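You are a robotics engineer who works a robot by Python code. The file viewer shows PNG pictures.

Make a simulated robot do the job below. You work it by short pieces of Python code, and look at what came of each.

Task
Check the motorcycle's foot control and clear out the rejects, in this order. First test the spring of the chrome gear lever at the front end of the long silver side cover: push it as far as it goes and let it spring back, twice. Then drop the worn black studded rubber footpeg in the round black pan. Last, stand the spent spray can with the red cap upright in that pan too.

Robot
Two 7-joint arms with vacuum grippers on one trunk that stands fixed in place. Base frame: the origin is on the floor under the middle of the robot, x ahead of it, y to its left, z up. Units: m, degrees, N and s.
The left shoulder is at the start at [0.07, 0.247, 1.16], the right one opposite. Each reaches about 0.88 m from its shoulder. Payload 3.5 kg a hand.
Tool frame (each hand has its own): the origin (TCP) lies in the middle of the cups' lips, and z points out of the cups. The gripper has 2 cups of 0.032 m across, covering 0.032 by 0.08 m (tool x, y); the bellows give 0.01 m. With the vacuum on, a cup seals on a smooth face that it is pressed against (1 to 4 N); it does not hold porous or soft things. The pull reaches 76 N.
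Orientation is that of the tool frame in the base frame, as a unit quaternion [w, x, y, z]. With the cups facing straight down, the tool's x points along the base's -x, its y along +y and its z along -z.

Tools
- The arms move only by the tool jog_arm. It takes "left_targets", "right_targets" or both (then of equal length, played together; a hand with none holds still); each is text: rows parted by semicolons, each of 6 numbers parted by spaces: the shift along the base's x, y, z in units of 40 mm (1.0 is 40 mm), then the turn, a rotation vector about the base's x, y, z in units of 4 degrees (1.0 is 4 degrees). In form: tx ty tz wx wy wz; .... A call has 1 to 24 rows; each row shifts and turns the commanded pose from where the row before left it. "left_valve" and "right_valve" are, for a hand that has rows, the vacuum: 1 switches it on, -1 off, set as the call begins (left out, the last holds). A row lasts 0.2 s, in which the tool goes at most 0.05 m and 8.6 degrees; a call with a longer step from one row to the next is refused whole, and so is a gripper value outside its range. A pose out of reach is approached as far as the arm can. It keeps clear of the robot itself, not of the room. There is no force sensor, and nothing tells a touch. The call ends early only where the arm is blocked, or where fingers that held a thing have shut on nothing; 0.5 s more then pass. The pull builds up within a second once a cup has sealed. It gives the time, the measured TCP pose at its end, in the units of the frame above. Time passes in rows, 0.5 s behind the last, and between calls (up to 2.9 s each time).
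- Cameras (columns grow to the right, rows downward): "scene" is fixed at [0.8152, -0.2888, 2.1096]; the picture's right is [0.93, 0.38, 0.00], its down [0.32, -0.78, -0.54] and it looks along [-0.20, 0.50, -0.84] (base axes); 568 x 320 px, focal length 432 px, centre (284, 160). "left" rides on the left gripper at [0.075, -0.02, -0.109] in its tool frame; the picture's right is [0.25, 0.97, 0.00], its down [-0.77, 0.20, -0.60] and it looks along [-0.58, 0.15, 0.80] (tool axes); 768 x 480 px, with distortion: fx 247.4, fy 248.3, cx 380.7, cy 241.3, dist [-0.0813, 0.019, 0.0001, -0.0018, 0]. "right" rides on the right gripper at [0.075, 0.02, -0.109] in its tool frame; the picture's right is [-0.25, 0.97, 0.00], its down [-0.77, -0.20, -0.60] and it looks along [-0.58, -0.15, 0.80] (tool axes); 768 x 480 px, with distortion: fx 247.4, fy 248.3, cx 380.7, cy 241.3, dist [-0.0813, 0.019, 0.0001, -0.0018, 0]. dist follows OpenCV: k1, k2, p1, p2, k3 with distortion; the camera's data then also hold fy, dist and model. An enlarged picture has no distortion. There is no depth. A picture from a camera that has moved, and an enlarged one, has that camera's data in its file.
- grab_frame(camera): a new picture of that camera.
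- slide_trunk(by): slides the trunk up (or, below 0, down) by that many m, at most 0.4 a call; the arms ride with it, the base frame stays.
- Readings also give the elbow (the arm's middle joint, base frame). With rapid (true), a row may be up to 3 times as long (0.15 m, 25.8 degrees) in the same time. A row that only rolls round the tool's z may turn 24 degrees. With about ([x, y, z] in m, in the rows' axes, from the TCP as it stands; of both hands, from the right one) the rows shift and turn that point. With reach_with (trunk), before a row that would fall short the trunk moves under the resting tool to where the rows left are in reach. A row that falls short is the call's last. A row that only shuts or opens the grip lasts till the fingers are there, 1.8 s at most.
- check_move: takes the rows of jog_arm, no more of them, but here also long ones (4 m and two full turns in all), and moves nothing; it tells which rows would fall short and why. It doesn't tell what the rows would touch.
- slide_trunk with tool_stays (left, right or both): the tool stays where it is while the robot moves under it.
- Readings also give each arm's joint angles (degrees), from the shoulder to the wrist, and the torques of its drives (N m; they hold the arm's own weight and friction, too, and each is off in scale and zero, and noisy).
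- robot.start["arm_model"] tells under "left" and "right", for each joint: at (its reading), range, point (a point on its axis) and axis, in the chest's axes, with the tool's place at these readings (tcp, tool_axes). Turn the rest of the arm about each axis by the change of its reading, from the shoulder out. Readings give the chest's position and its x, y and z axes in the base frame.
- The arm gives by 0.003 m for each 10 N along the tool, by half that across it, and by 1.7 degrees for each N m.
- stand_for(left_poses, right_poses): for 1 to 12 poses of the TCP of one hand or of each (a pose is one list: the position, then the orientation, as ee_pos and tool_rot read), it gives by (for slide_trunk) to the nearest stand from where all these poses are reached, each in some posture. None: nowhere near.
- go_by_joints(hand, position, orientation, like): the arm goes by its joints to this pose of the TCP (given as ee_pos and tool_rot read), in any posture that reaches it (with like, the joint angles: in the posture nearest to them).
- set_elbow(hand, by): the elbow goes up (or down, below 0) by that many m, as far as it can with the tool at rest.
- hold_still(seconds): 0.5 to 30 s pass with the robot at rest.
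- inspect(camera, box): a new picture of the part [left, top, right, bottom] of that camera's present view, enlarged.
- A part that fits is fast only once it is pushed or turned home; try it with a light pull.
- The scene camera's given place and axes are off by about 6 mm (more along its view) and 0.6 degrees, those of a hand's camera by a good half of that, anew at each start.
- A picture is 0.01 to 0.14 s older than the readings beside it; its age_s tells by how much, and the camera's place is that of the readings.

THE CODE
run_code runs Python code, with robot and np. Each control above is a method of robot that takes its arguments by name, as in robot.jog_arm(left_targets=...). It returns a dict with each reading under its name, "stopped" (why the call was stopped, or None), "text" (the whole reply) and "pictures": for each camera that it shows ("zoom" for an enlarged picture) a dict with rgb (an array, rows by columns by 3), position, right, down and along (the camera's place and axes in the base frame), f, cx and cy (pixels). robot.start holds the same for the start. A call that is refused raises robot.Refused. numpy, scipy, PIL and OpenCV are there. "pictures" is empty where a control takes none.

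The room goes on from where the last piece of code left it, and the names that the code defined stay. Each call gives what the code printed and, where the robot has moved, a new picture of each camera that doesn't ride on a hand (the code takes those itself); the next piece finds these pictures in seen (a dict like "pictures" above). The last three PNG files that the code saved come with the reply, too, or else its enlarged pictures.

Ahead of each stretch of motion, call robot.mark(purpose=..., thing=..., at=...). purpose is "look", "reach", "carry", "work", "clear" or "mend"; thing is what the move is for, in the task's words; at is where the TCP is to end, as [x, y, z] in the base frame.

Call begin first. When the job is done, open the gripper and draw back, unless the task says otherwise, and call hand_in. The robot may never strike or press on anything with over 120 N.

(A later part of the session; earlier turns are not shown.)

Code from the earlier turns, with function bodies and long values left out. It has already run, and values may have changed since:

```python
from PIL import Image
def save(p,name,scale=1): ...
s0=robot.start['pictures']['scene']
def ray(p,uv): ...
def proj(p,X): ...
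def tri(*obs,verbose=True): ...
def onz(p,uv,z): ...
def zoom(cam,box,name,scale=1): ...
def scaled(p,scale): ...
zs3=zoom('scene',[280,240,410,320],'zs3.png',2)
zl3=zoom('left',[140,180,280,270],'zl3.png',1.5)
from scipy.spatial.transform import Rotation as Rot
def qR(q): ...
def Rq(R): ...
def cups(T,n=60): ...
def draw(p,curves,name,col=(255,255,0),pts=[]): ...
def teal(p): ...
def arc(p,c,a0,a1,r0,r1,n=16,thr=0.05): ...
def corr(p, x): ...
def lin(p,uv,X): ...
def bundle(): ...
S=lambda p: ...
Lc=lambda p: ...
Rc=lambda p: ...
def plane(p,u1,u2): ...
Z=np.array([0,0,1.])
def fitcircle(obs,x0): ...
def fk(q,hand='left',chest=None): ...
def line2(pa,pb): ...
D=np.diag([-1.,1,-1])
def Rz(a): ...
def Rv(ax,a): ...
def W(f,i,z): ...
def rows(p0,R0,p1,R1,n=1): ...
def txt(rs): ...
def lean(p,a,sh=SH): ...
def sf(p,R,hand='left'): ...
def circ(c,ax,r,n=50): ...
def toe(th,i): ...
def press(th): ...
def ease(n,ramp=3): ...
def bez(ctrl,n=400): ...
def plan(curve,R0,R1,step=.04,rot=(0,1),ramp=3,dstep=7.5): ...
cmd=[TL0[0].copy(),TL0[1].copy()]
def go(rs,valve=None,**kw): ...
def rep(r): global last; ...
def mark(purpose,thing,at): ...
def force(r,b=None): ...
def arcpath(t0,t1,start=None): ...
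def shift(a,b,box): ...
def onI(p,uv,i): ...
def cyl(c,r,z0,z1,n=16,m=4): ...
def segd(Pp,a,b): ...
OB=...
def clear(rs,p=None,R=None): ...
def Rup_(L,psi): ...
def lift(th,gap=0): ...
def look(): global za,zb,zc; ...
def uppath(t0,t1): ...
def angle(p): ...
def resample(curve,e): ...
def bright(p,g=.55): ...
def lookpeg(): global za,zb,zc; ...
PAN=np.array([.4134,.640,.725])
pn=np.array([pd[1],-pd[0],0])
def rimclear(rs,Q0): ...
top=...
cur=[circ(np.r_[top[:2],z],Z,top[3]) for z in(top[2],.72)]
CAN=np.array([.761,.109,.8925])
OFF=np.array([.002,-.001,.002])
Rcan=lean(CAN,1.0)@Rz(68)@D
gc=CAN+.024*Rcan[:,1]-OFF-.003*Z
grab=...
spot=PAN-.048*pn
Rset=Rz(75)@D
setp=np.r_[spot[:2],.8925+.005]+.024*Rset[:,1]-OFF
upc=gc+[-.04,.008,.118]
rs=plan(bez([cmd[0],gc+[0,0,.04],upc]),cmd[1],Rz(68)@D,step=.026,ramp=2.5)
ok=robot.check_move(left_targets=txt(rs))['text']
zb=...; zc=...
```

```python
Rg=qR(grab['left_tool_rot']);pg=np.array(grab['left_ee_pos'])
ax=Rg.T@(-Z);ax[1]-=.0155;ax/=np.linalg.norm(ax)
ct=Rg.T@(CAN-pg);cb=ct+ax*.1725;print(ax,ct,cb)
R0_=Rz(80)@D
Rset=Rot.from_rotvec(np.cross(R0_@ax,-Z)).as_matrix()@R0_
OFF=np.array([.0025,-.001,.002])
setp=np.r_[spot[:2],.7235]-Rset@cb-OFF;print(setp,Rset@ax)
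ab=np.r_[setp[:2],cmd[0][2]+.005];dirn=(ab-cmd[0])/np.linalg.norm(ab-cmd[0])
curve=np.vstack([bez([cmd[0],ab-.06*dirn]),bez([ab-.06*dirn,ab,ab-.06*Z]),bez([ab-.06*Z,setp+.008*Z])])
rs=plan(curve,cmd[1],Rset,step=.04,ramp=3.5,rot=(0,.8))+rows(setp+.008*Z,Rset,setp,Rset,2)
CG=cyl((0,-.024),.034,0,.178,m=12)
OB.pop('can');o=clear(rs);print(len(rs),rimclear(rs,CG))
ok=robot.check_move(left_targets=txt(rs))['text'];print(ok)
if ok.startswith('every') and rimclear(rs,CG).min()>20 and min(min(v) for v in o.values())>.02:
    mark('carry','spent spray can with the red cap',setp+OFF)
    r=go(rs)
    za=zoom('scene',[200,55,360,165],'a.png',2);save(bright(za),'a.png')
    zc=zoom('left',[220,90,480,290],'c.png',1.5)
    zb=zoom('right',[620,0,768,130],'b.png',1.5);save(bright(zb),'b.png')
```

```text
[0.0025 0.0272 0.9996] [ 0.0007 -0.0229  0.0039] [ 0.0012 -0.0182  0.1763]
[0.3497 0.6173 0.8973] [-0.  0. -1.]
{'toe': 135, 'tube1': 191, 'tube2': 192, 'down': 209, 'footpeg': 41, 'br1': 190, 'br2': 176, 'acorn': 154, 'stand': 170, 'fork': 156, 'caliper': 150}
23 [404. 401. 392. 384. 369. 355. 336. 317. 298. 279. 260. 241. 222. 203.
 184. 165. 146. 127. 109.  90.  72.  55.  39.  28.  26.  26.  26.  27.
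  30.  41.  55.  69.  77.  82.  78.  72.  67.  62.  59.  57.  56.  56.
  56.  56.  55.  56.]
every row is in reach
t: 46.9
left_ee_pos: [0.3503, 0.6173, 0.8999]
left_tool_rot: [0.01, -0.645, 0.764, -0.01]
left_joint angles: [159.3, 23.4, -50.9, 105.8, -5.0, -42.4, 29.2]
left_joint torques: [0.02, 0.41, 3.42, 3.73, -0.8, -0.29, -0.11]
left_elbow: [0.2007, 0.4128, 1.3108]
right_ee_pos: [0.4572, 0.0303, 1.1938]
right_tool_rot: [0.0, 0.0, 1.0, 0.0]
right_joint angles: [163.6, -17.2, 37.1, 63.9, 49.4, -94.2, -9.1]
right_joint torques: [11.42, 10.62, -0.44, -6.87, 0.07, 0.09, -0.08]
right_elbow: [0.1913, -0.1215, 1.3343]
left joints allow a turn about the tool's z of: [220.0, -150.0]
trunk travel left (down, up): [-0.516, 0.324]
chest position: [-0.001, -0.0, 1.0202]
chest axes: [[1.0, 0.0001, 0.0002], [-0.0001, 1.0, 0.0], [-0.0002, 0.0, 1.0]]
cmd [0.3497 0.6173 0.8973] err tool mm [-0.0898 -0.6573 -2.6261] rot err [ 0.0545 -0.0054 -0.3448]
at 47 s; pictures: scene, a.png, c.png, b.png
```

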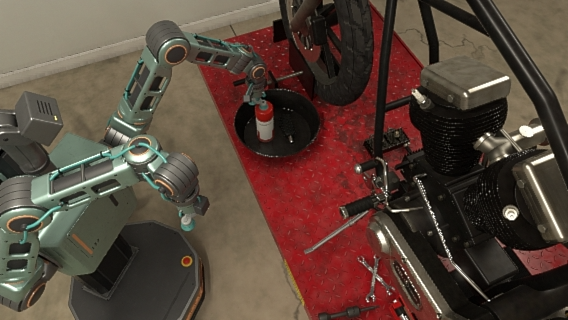

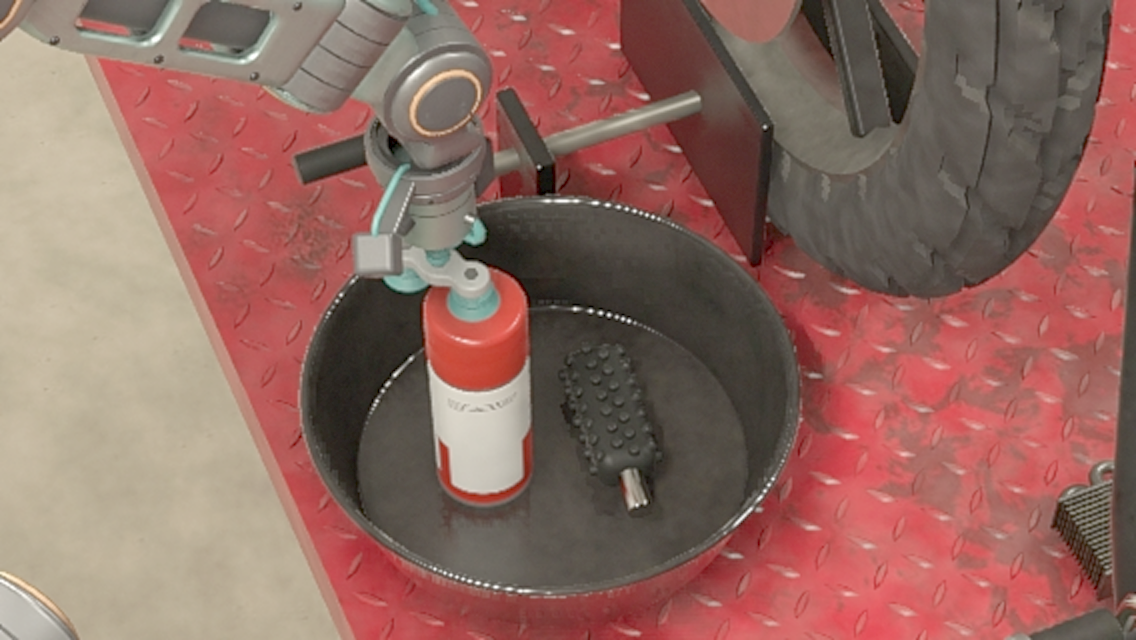

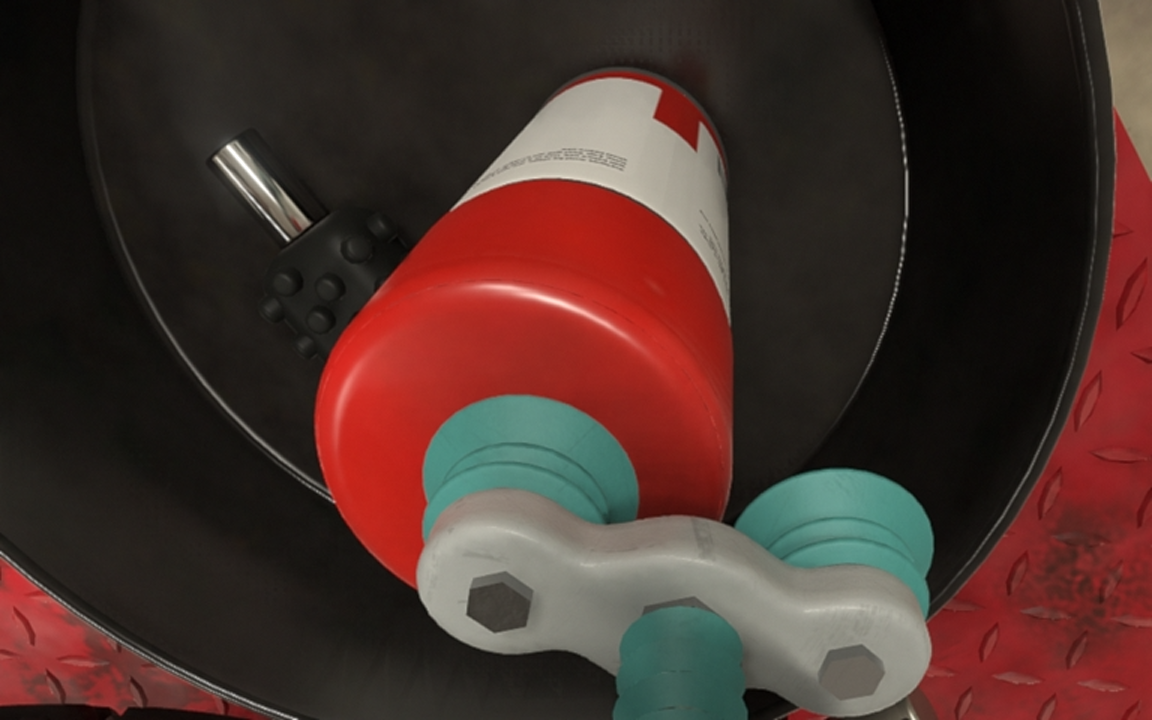

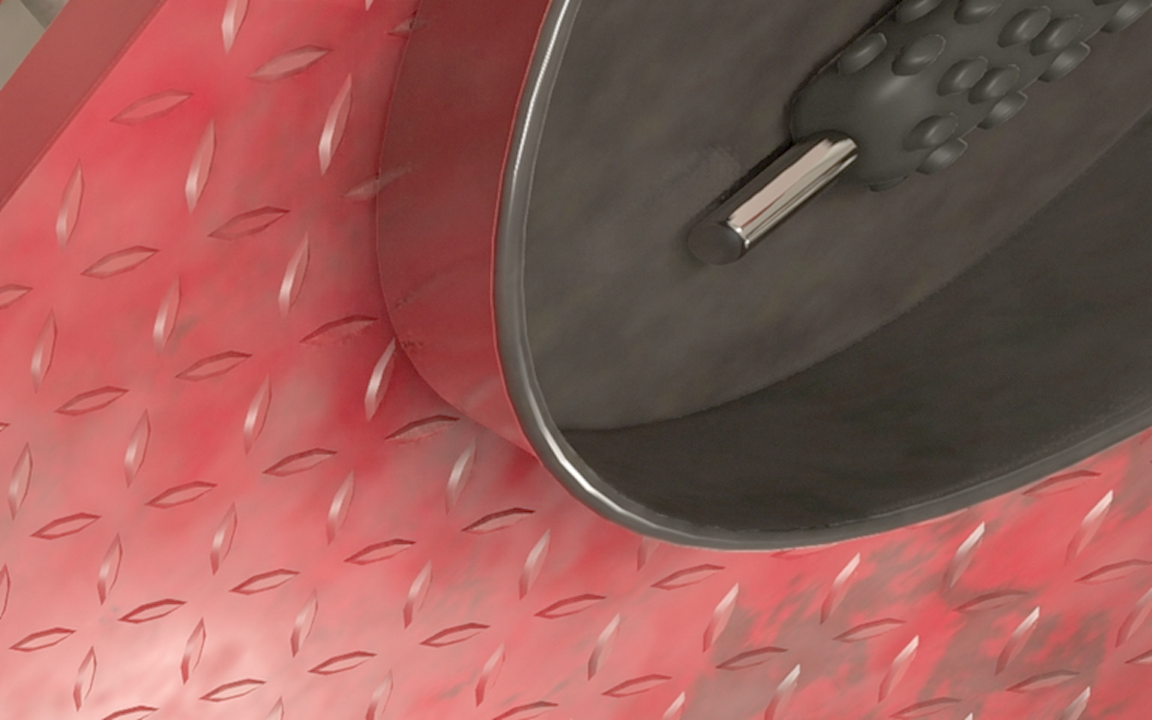

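```python
endp=cmd[0]+[0,-.08,.13]
rs=[np.zeros(6)]*3+plan(bez([cmd[0],cmd[0]+[0,0,.07],endp]),cmd[1],cmd[1],step=.032,ramp=3)
ok=robot.check_move(left_targets=txt(rs))['text'];print(ok)
if ok.startswith('every'):
    mark('clear','spent spray can with the red cap',endp+OFF)
    r=go(rs[:1],valve=-1)
    if r['left_joint torques'][0]>5:
        r=go(rs[3:])
    za=zoom('scene',[200,60,360,165],'a.png',2);save(bright(za),'a.png')
    zb=zoom('scene',[335,150,430,225],'b.png',2.2);angle(zb)
    Lp=robot.grab_frame(camera='left')['pictures']['left'];save(bright(Lp,.7),'b.png',1.5)
    s1=robot.grab_frame(camera='scene')['pictures']['scene']
    d=(np.abs(s1['rgb'].astype(int)-s0['rgb'])*3).clip(0,255).astype(np.uint8)
    Image.fromarray(np.vstack([s1['rgb'],d])).resize((1136,1280),Image.LANCZOS).save('c.png')
```

```text
every row is in reach
t: 47.9
left_ee_pos: [0.3514, 0.6161, 0.8994]
left_tool_rot: [0.011, -0.645, 0.764, -0.011]
left_joint angles: [158.5, 22.8, -51.7, 105.9, -6.8, -42.3, 30.0]
left_joint torques: [8.94, -11.83, -0.16, -5.49, 0.02, -0.04, -0.07]
left_elbow: [0.2044, 0.4087, 1.3109]
right_ee_pos: [0.4574, 0.0305, 1.1937]
right_tool_rot: [0.0, 0.0, 1.0, 0.0]
right_joint angles: [163.6, -17.3, 36.9, 63.7, 49.3, -94.4, -9.1]
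right_joint torques: [11.39, 11.15, -0.52, -6.85, 0.0, 0.03, -0.07]
right_elbow: [0.1895, -0.1229, 1.3343]
left joints allow a turn about the tool's z of: [220.0, -150.0]
trunk travel left (down, up): [-0.516, 0.324]
chest position: [-0.0008, 0.0002, 1.0194]
chest axes: [[1.0, -0.0001, 0.0], [0.0001, 1.0, -0.0002], [0.0, 0.0002, 1.0]]
cmd [0.3497 0.6173 0.8973] err tool mm [ 0.9094 -1.9343 -2.0872] rot err [ 0.2159 -0.0195 -0.3448]
t: 49.8
left_ee_pos: [0.3514, 0.5361, 1.0274]
left_tool_rot: [0.01, -0.645, 0.764, -0.01]
left_joint angles: [161.6, 0.9, -61.7, 109.3, -31.8, -56.0, 47.3]
left_joint torques: [9.43, -6.17, -2.25, -6.31, 0.07, -0.1, -0.07]
left_elbow: [0.1989, 0.2786, 1.3539]
right_ee_pos: [0.4575, 0.0306, 1.1936]
right_tool_rot: [0.0, -0.001, 1.0, 0.0]
right_joint angles: [163.6, -17.2, 37.1, 63.9, 49.4, -94.2, -9.1]
right_joint torques: [11.16, 11.4, -0.44, -6.82, 0.01, 0.0, -0.09]
right_elbow: [0.1904, -0.1237, 1.3321]
left joints allow a turn about the tool's z of: [230.0, -130.0]
trunk travel left (down, up): [-0.516, 0.324]
chest position: [0.0002, -0.0, 1.0204]
chest axes: [[1.0, 0.0, -0.0002], [0.0, 1.0, -0.0002], [0.0002, 0.0002, 1.0]]
cmd [0.3497 0.5373 1.0273] err tool mm [ 0.9147 -1.8721 -0.0932] rot err [ 0.0545 -0.0054 -0.3448]
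lever angle 0.0 (corr 1.00)
at 50 s; pictures: scene, a.png, b.png, c.png
```

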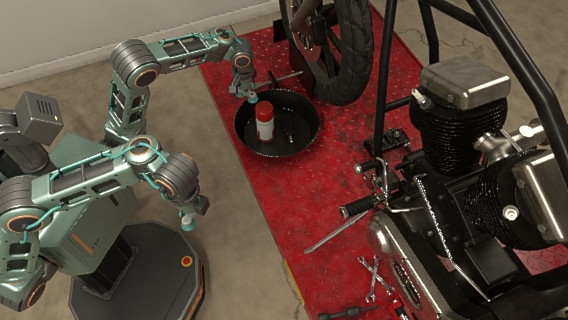

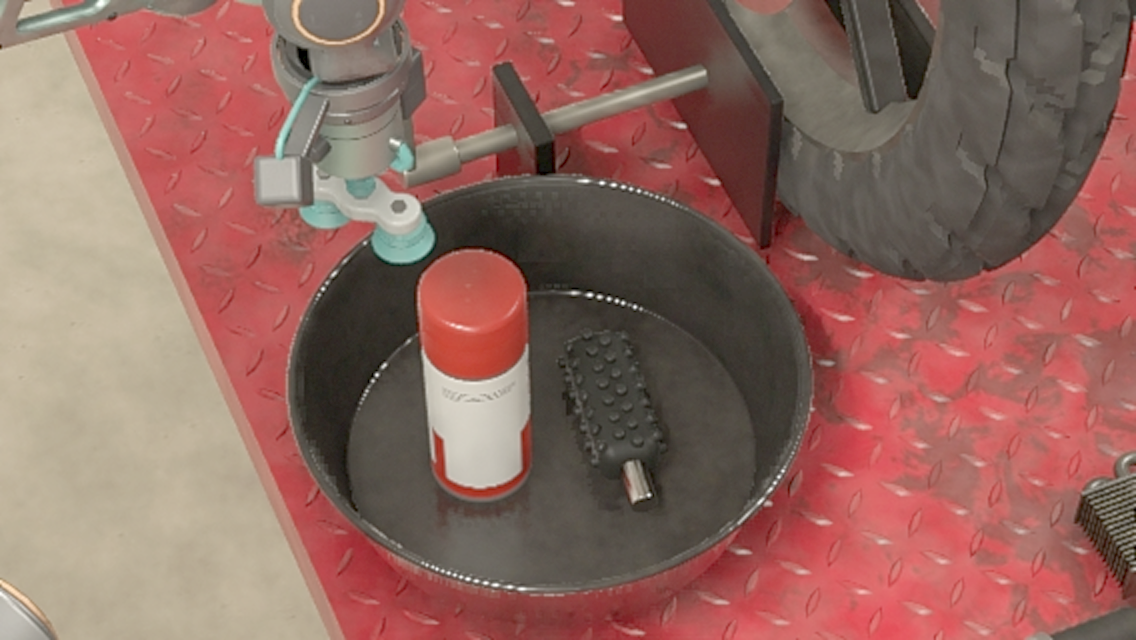

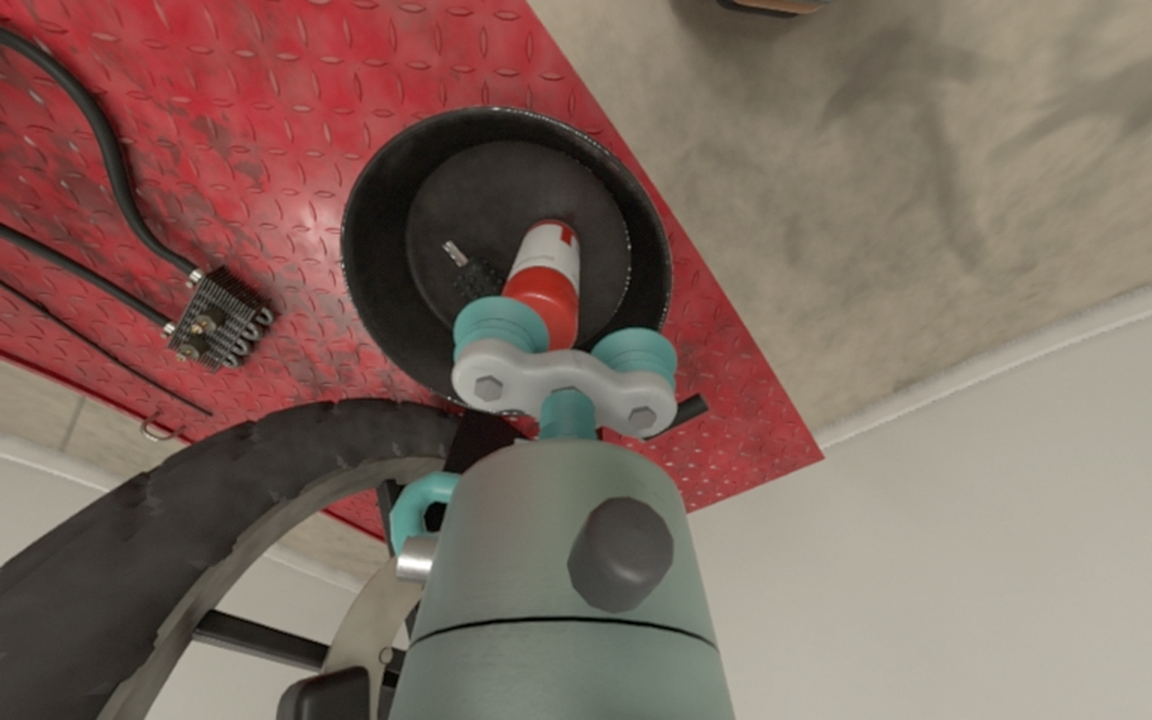

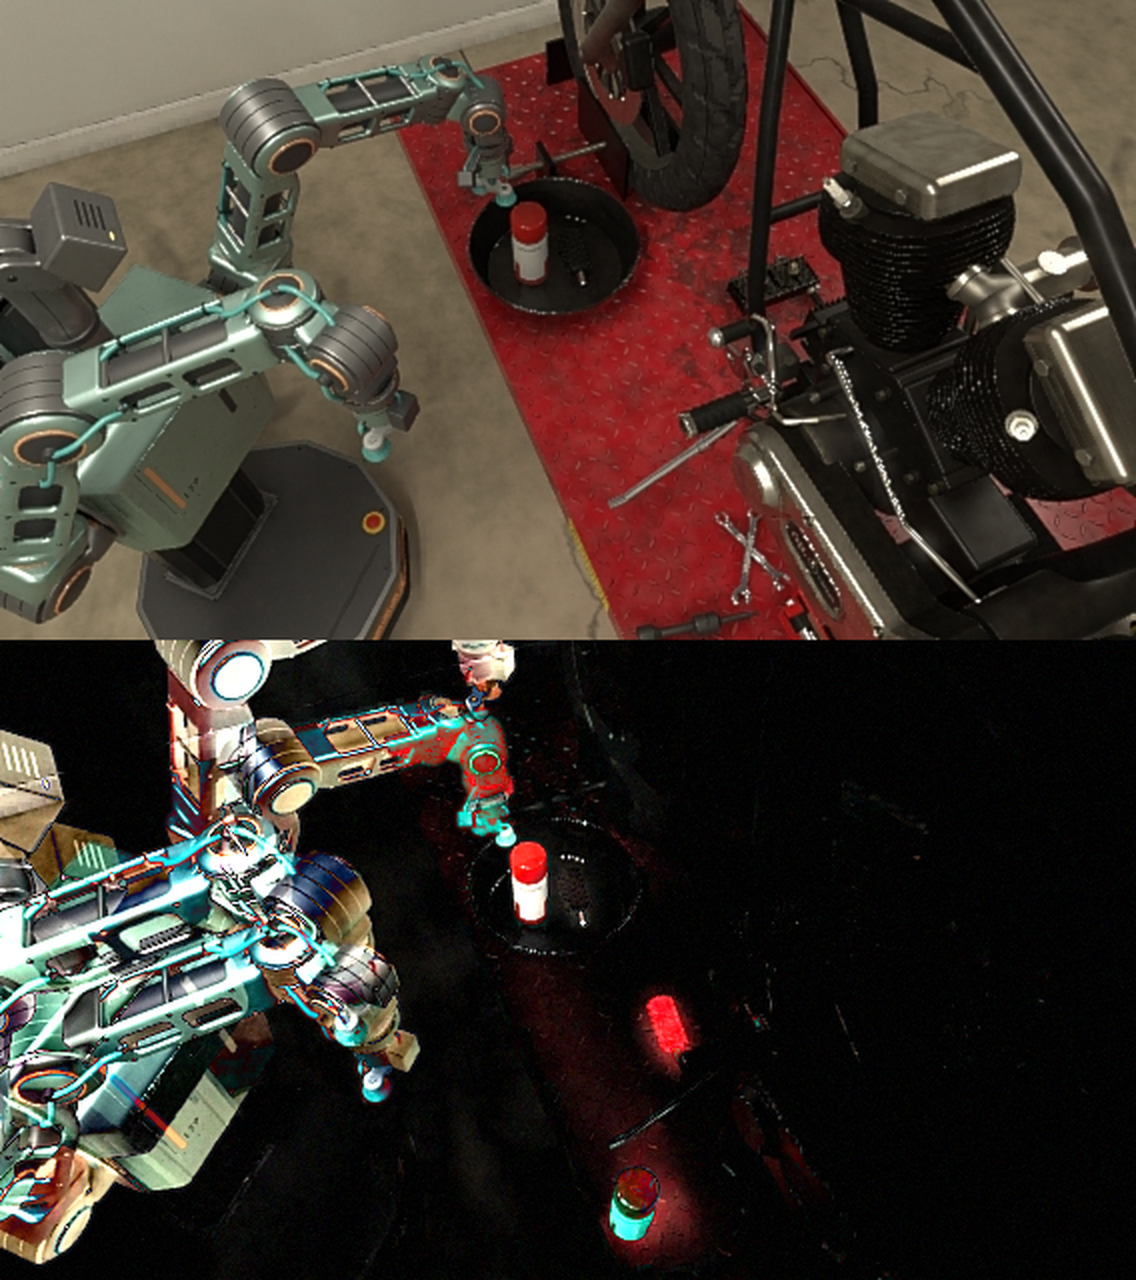

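Request:
hand_in()

```text
Handed in.
```

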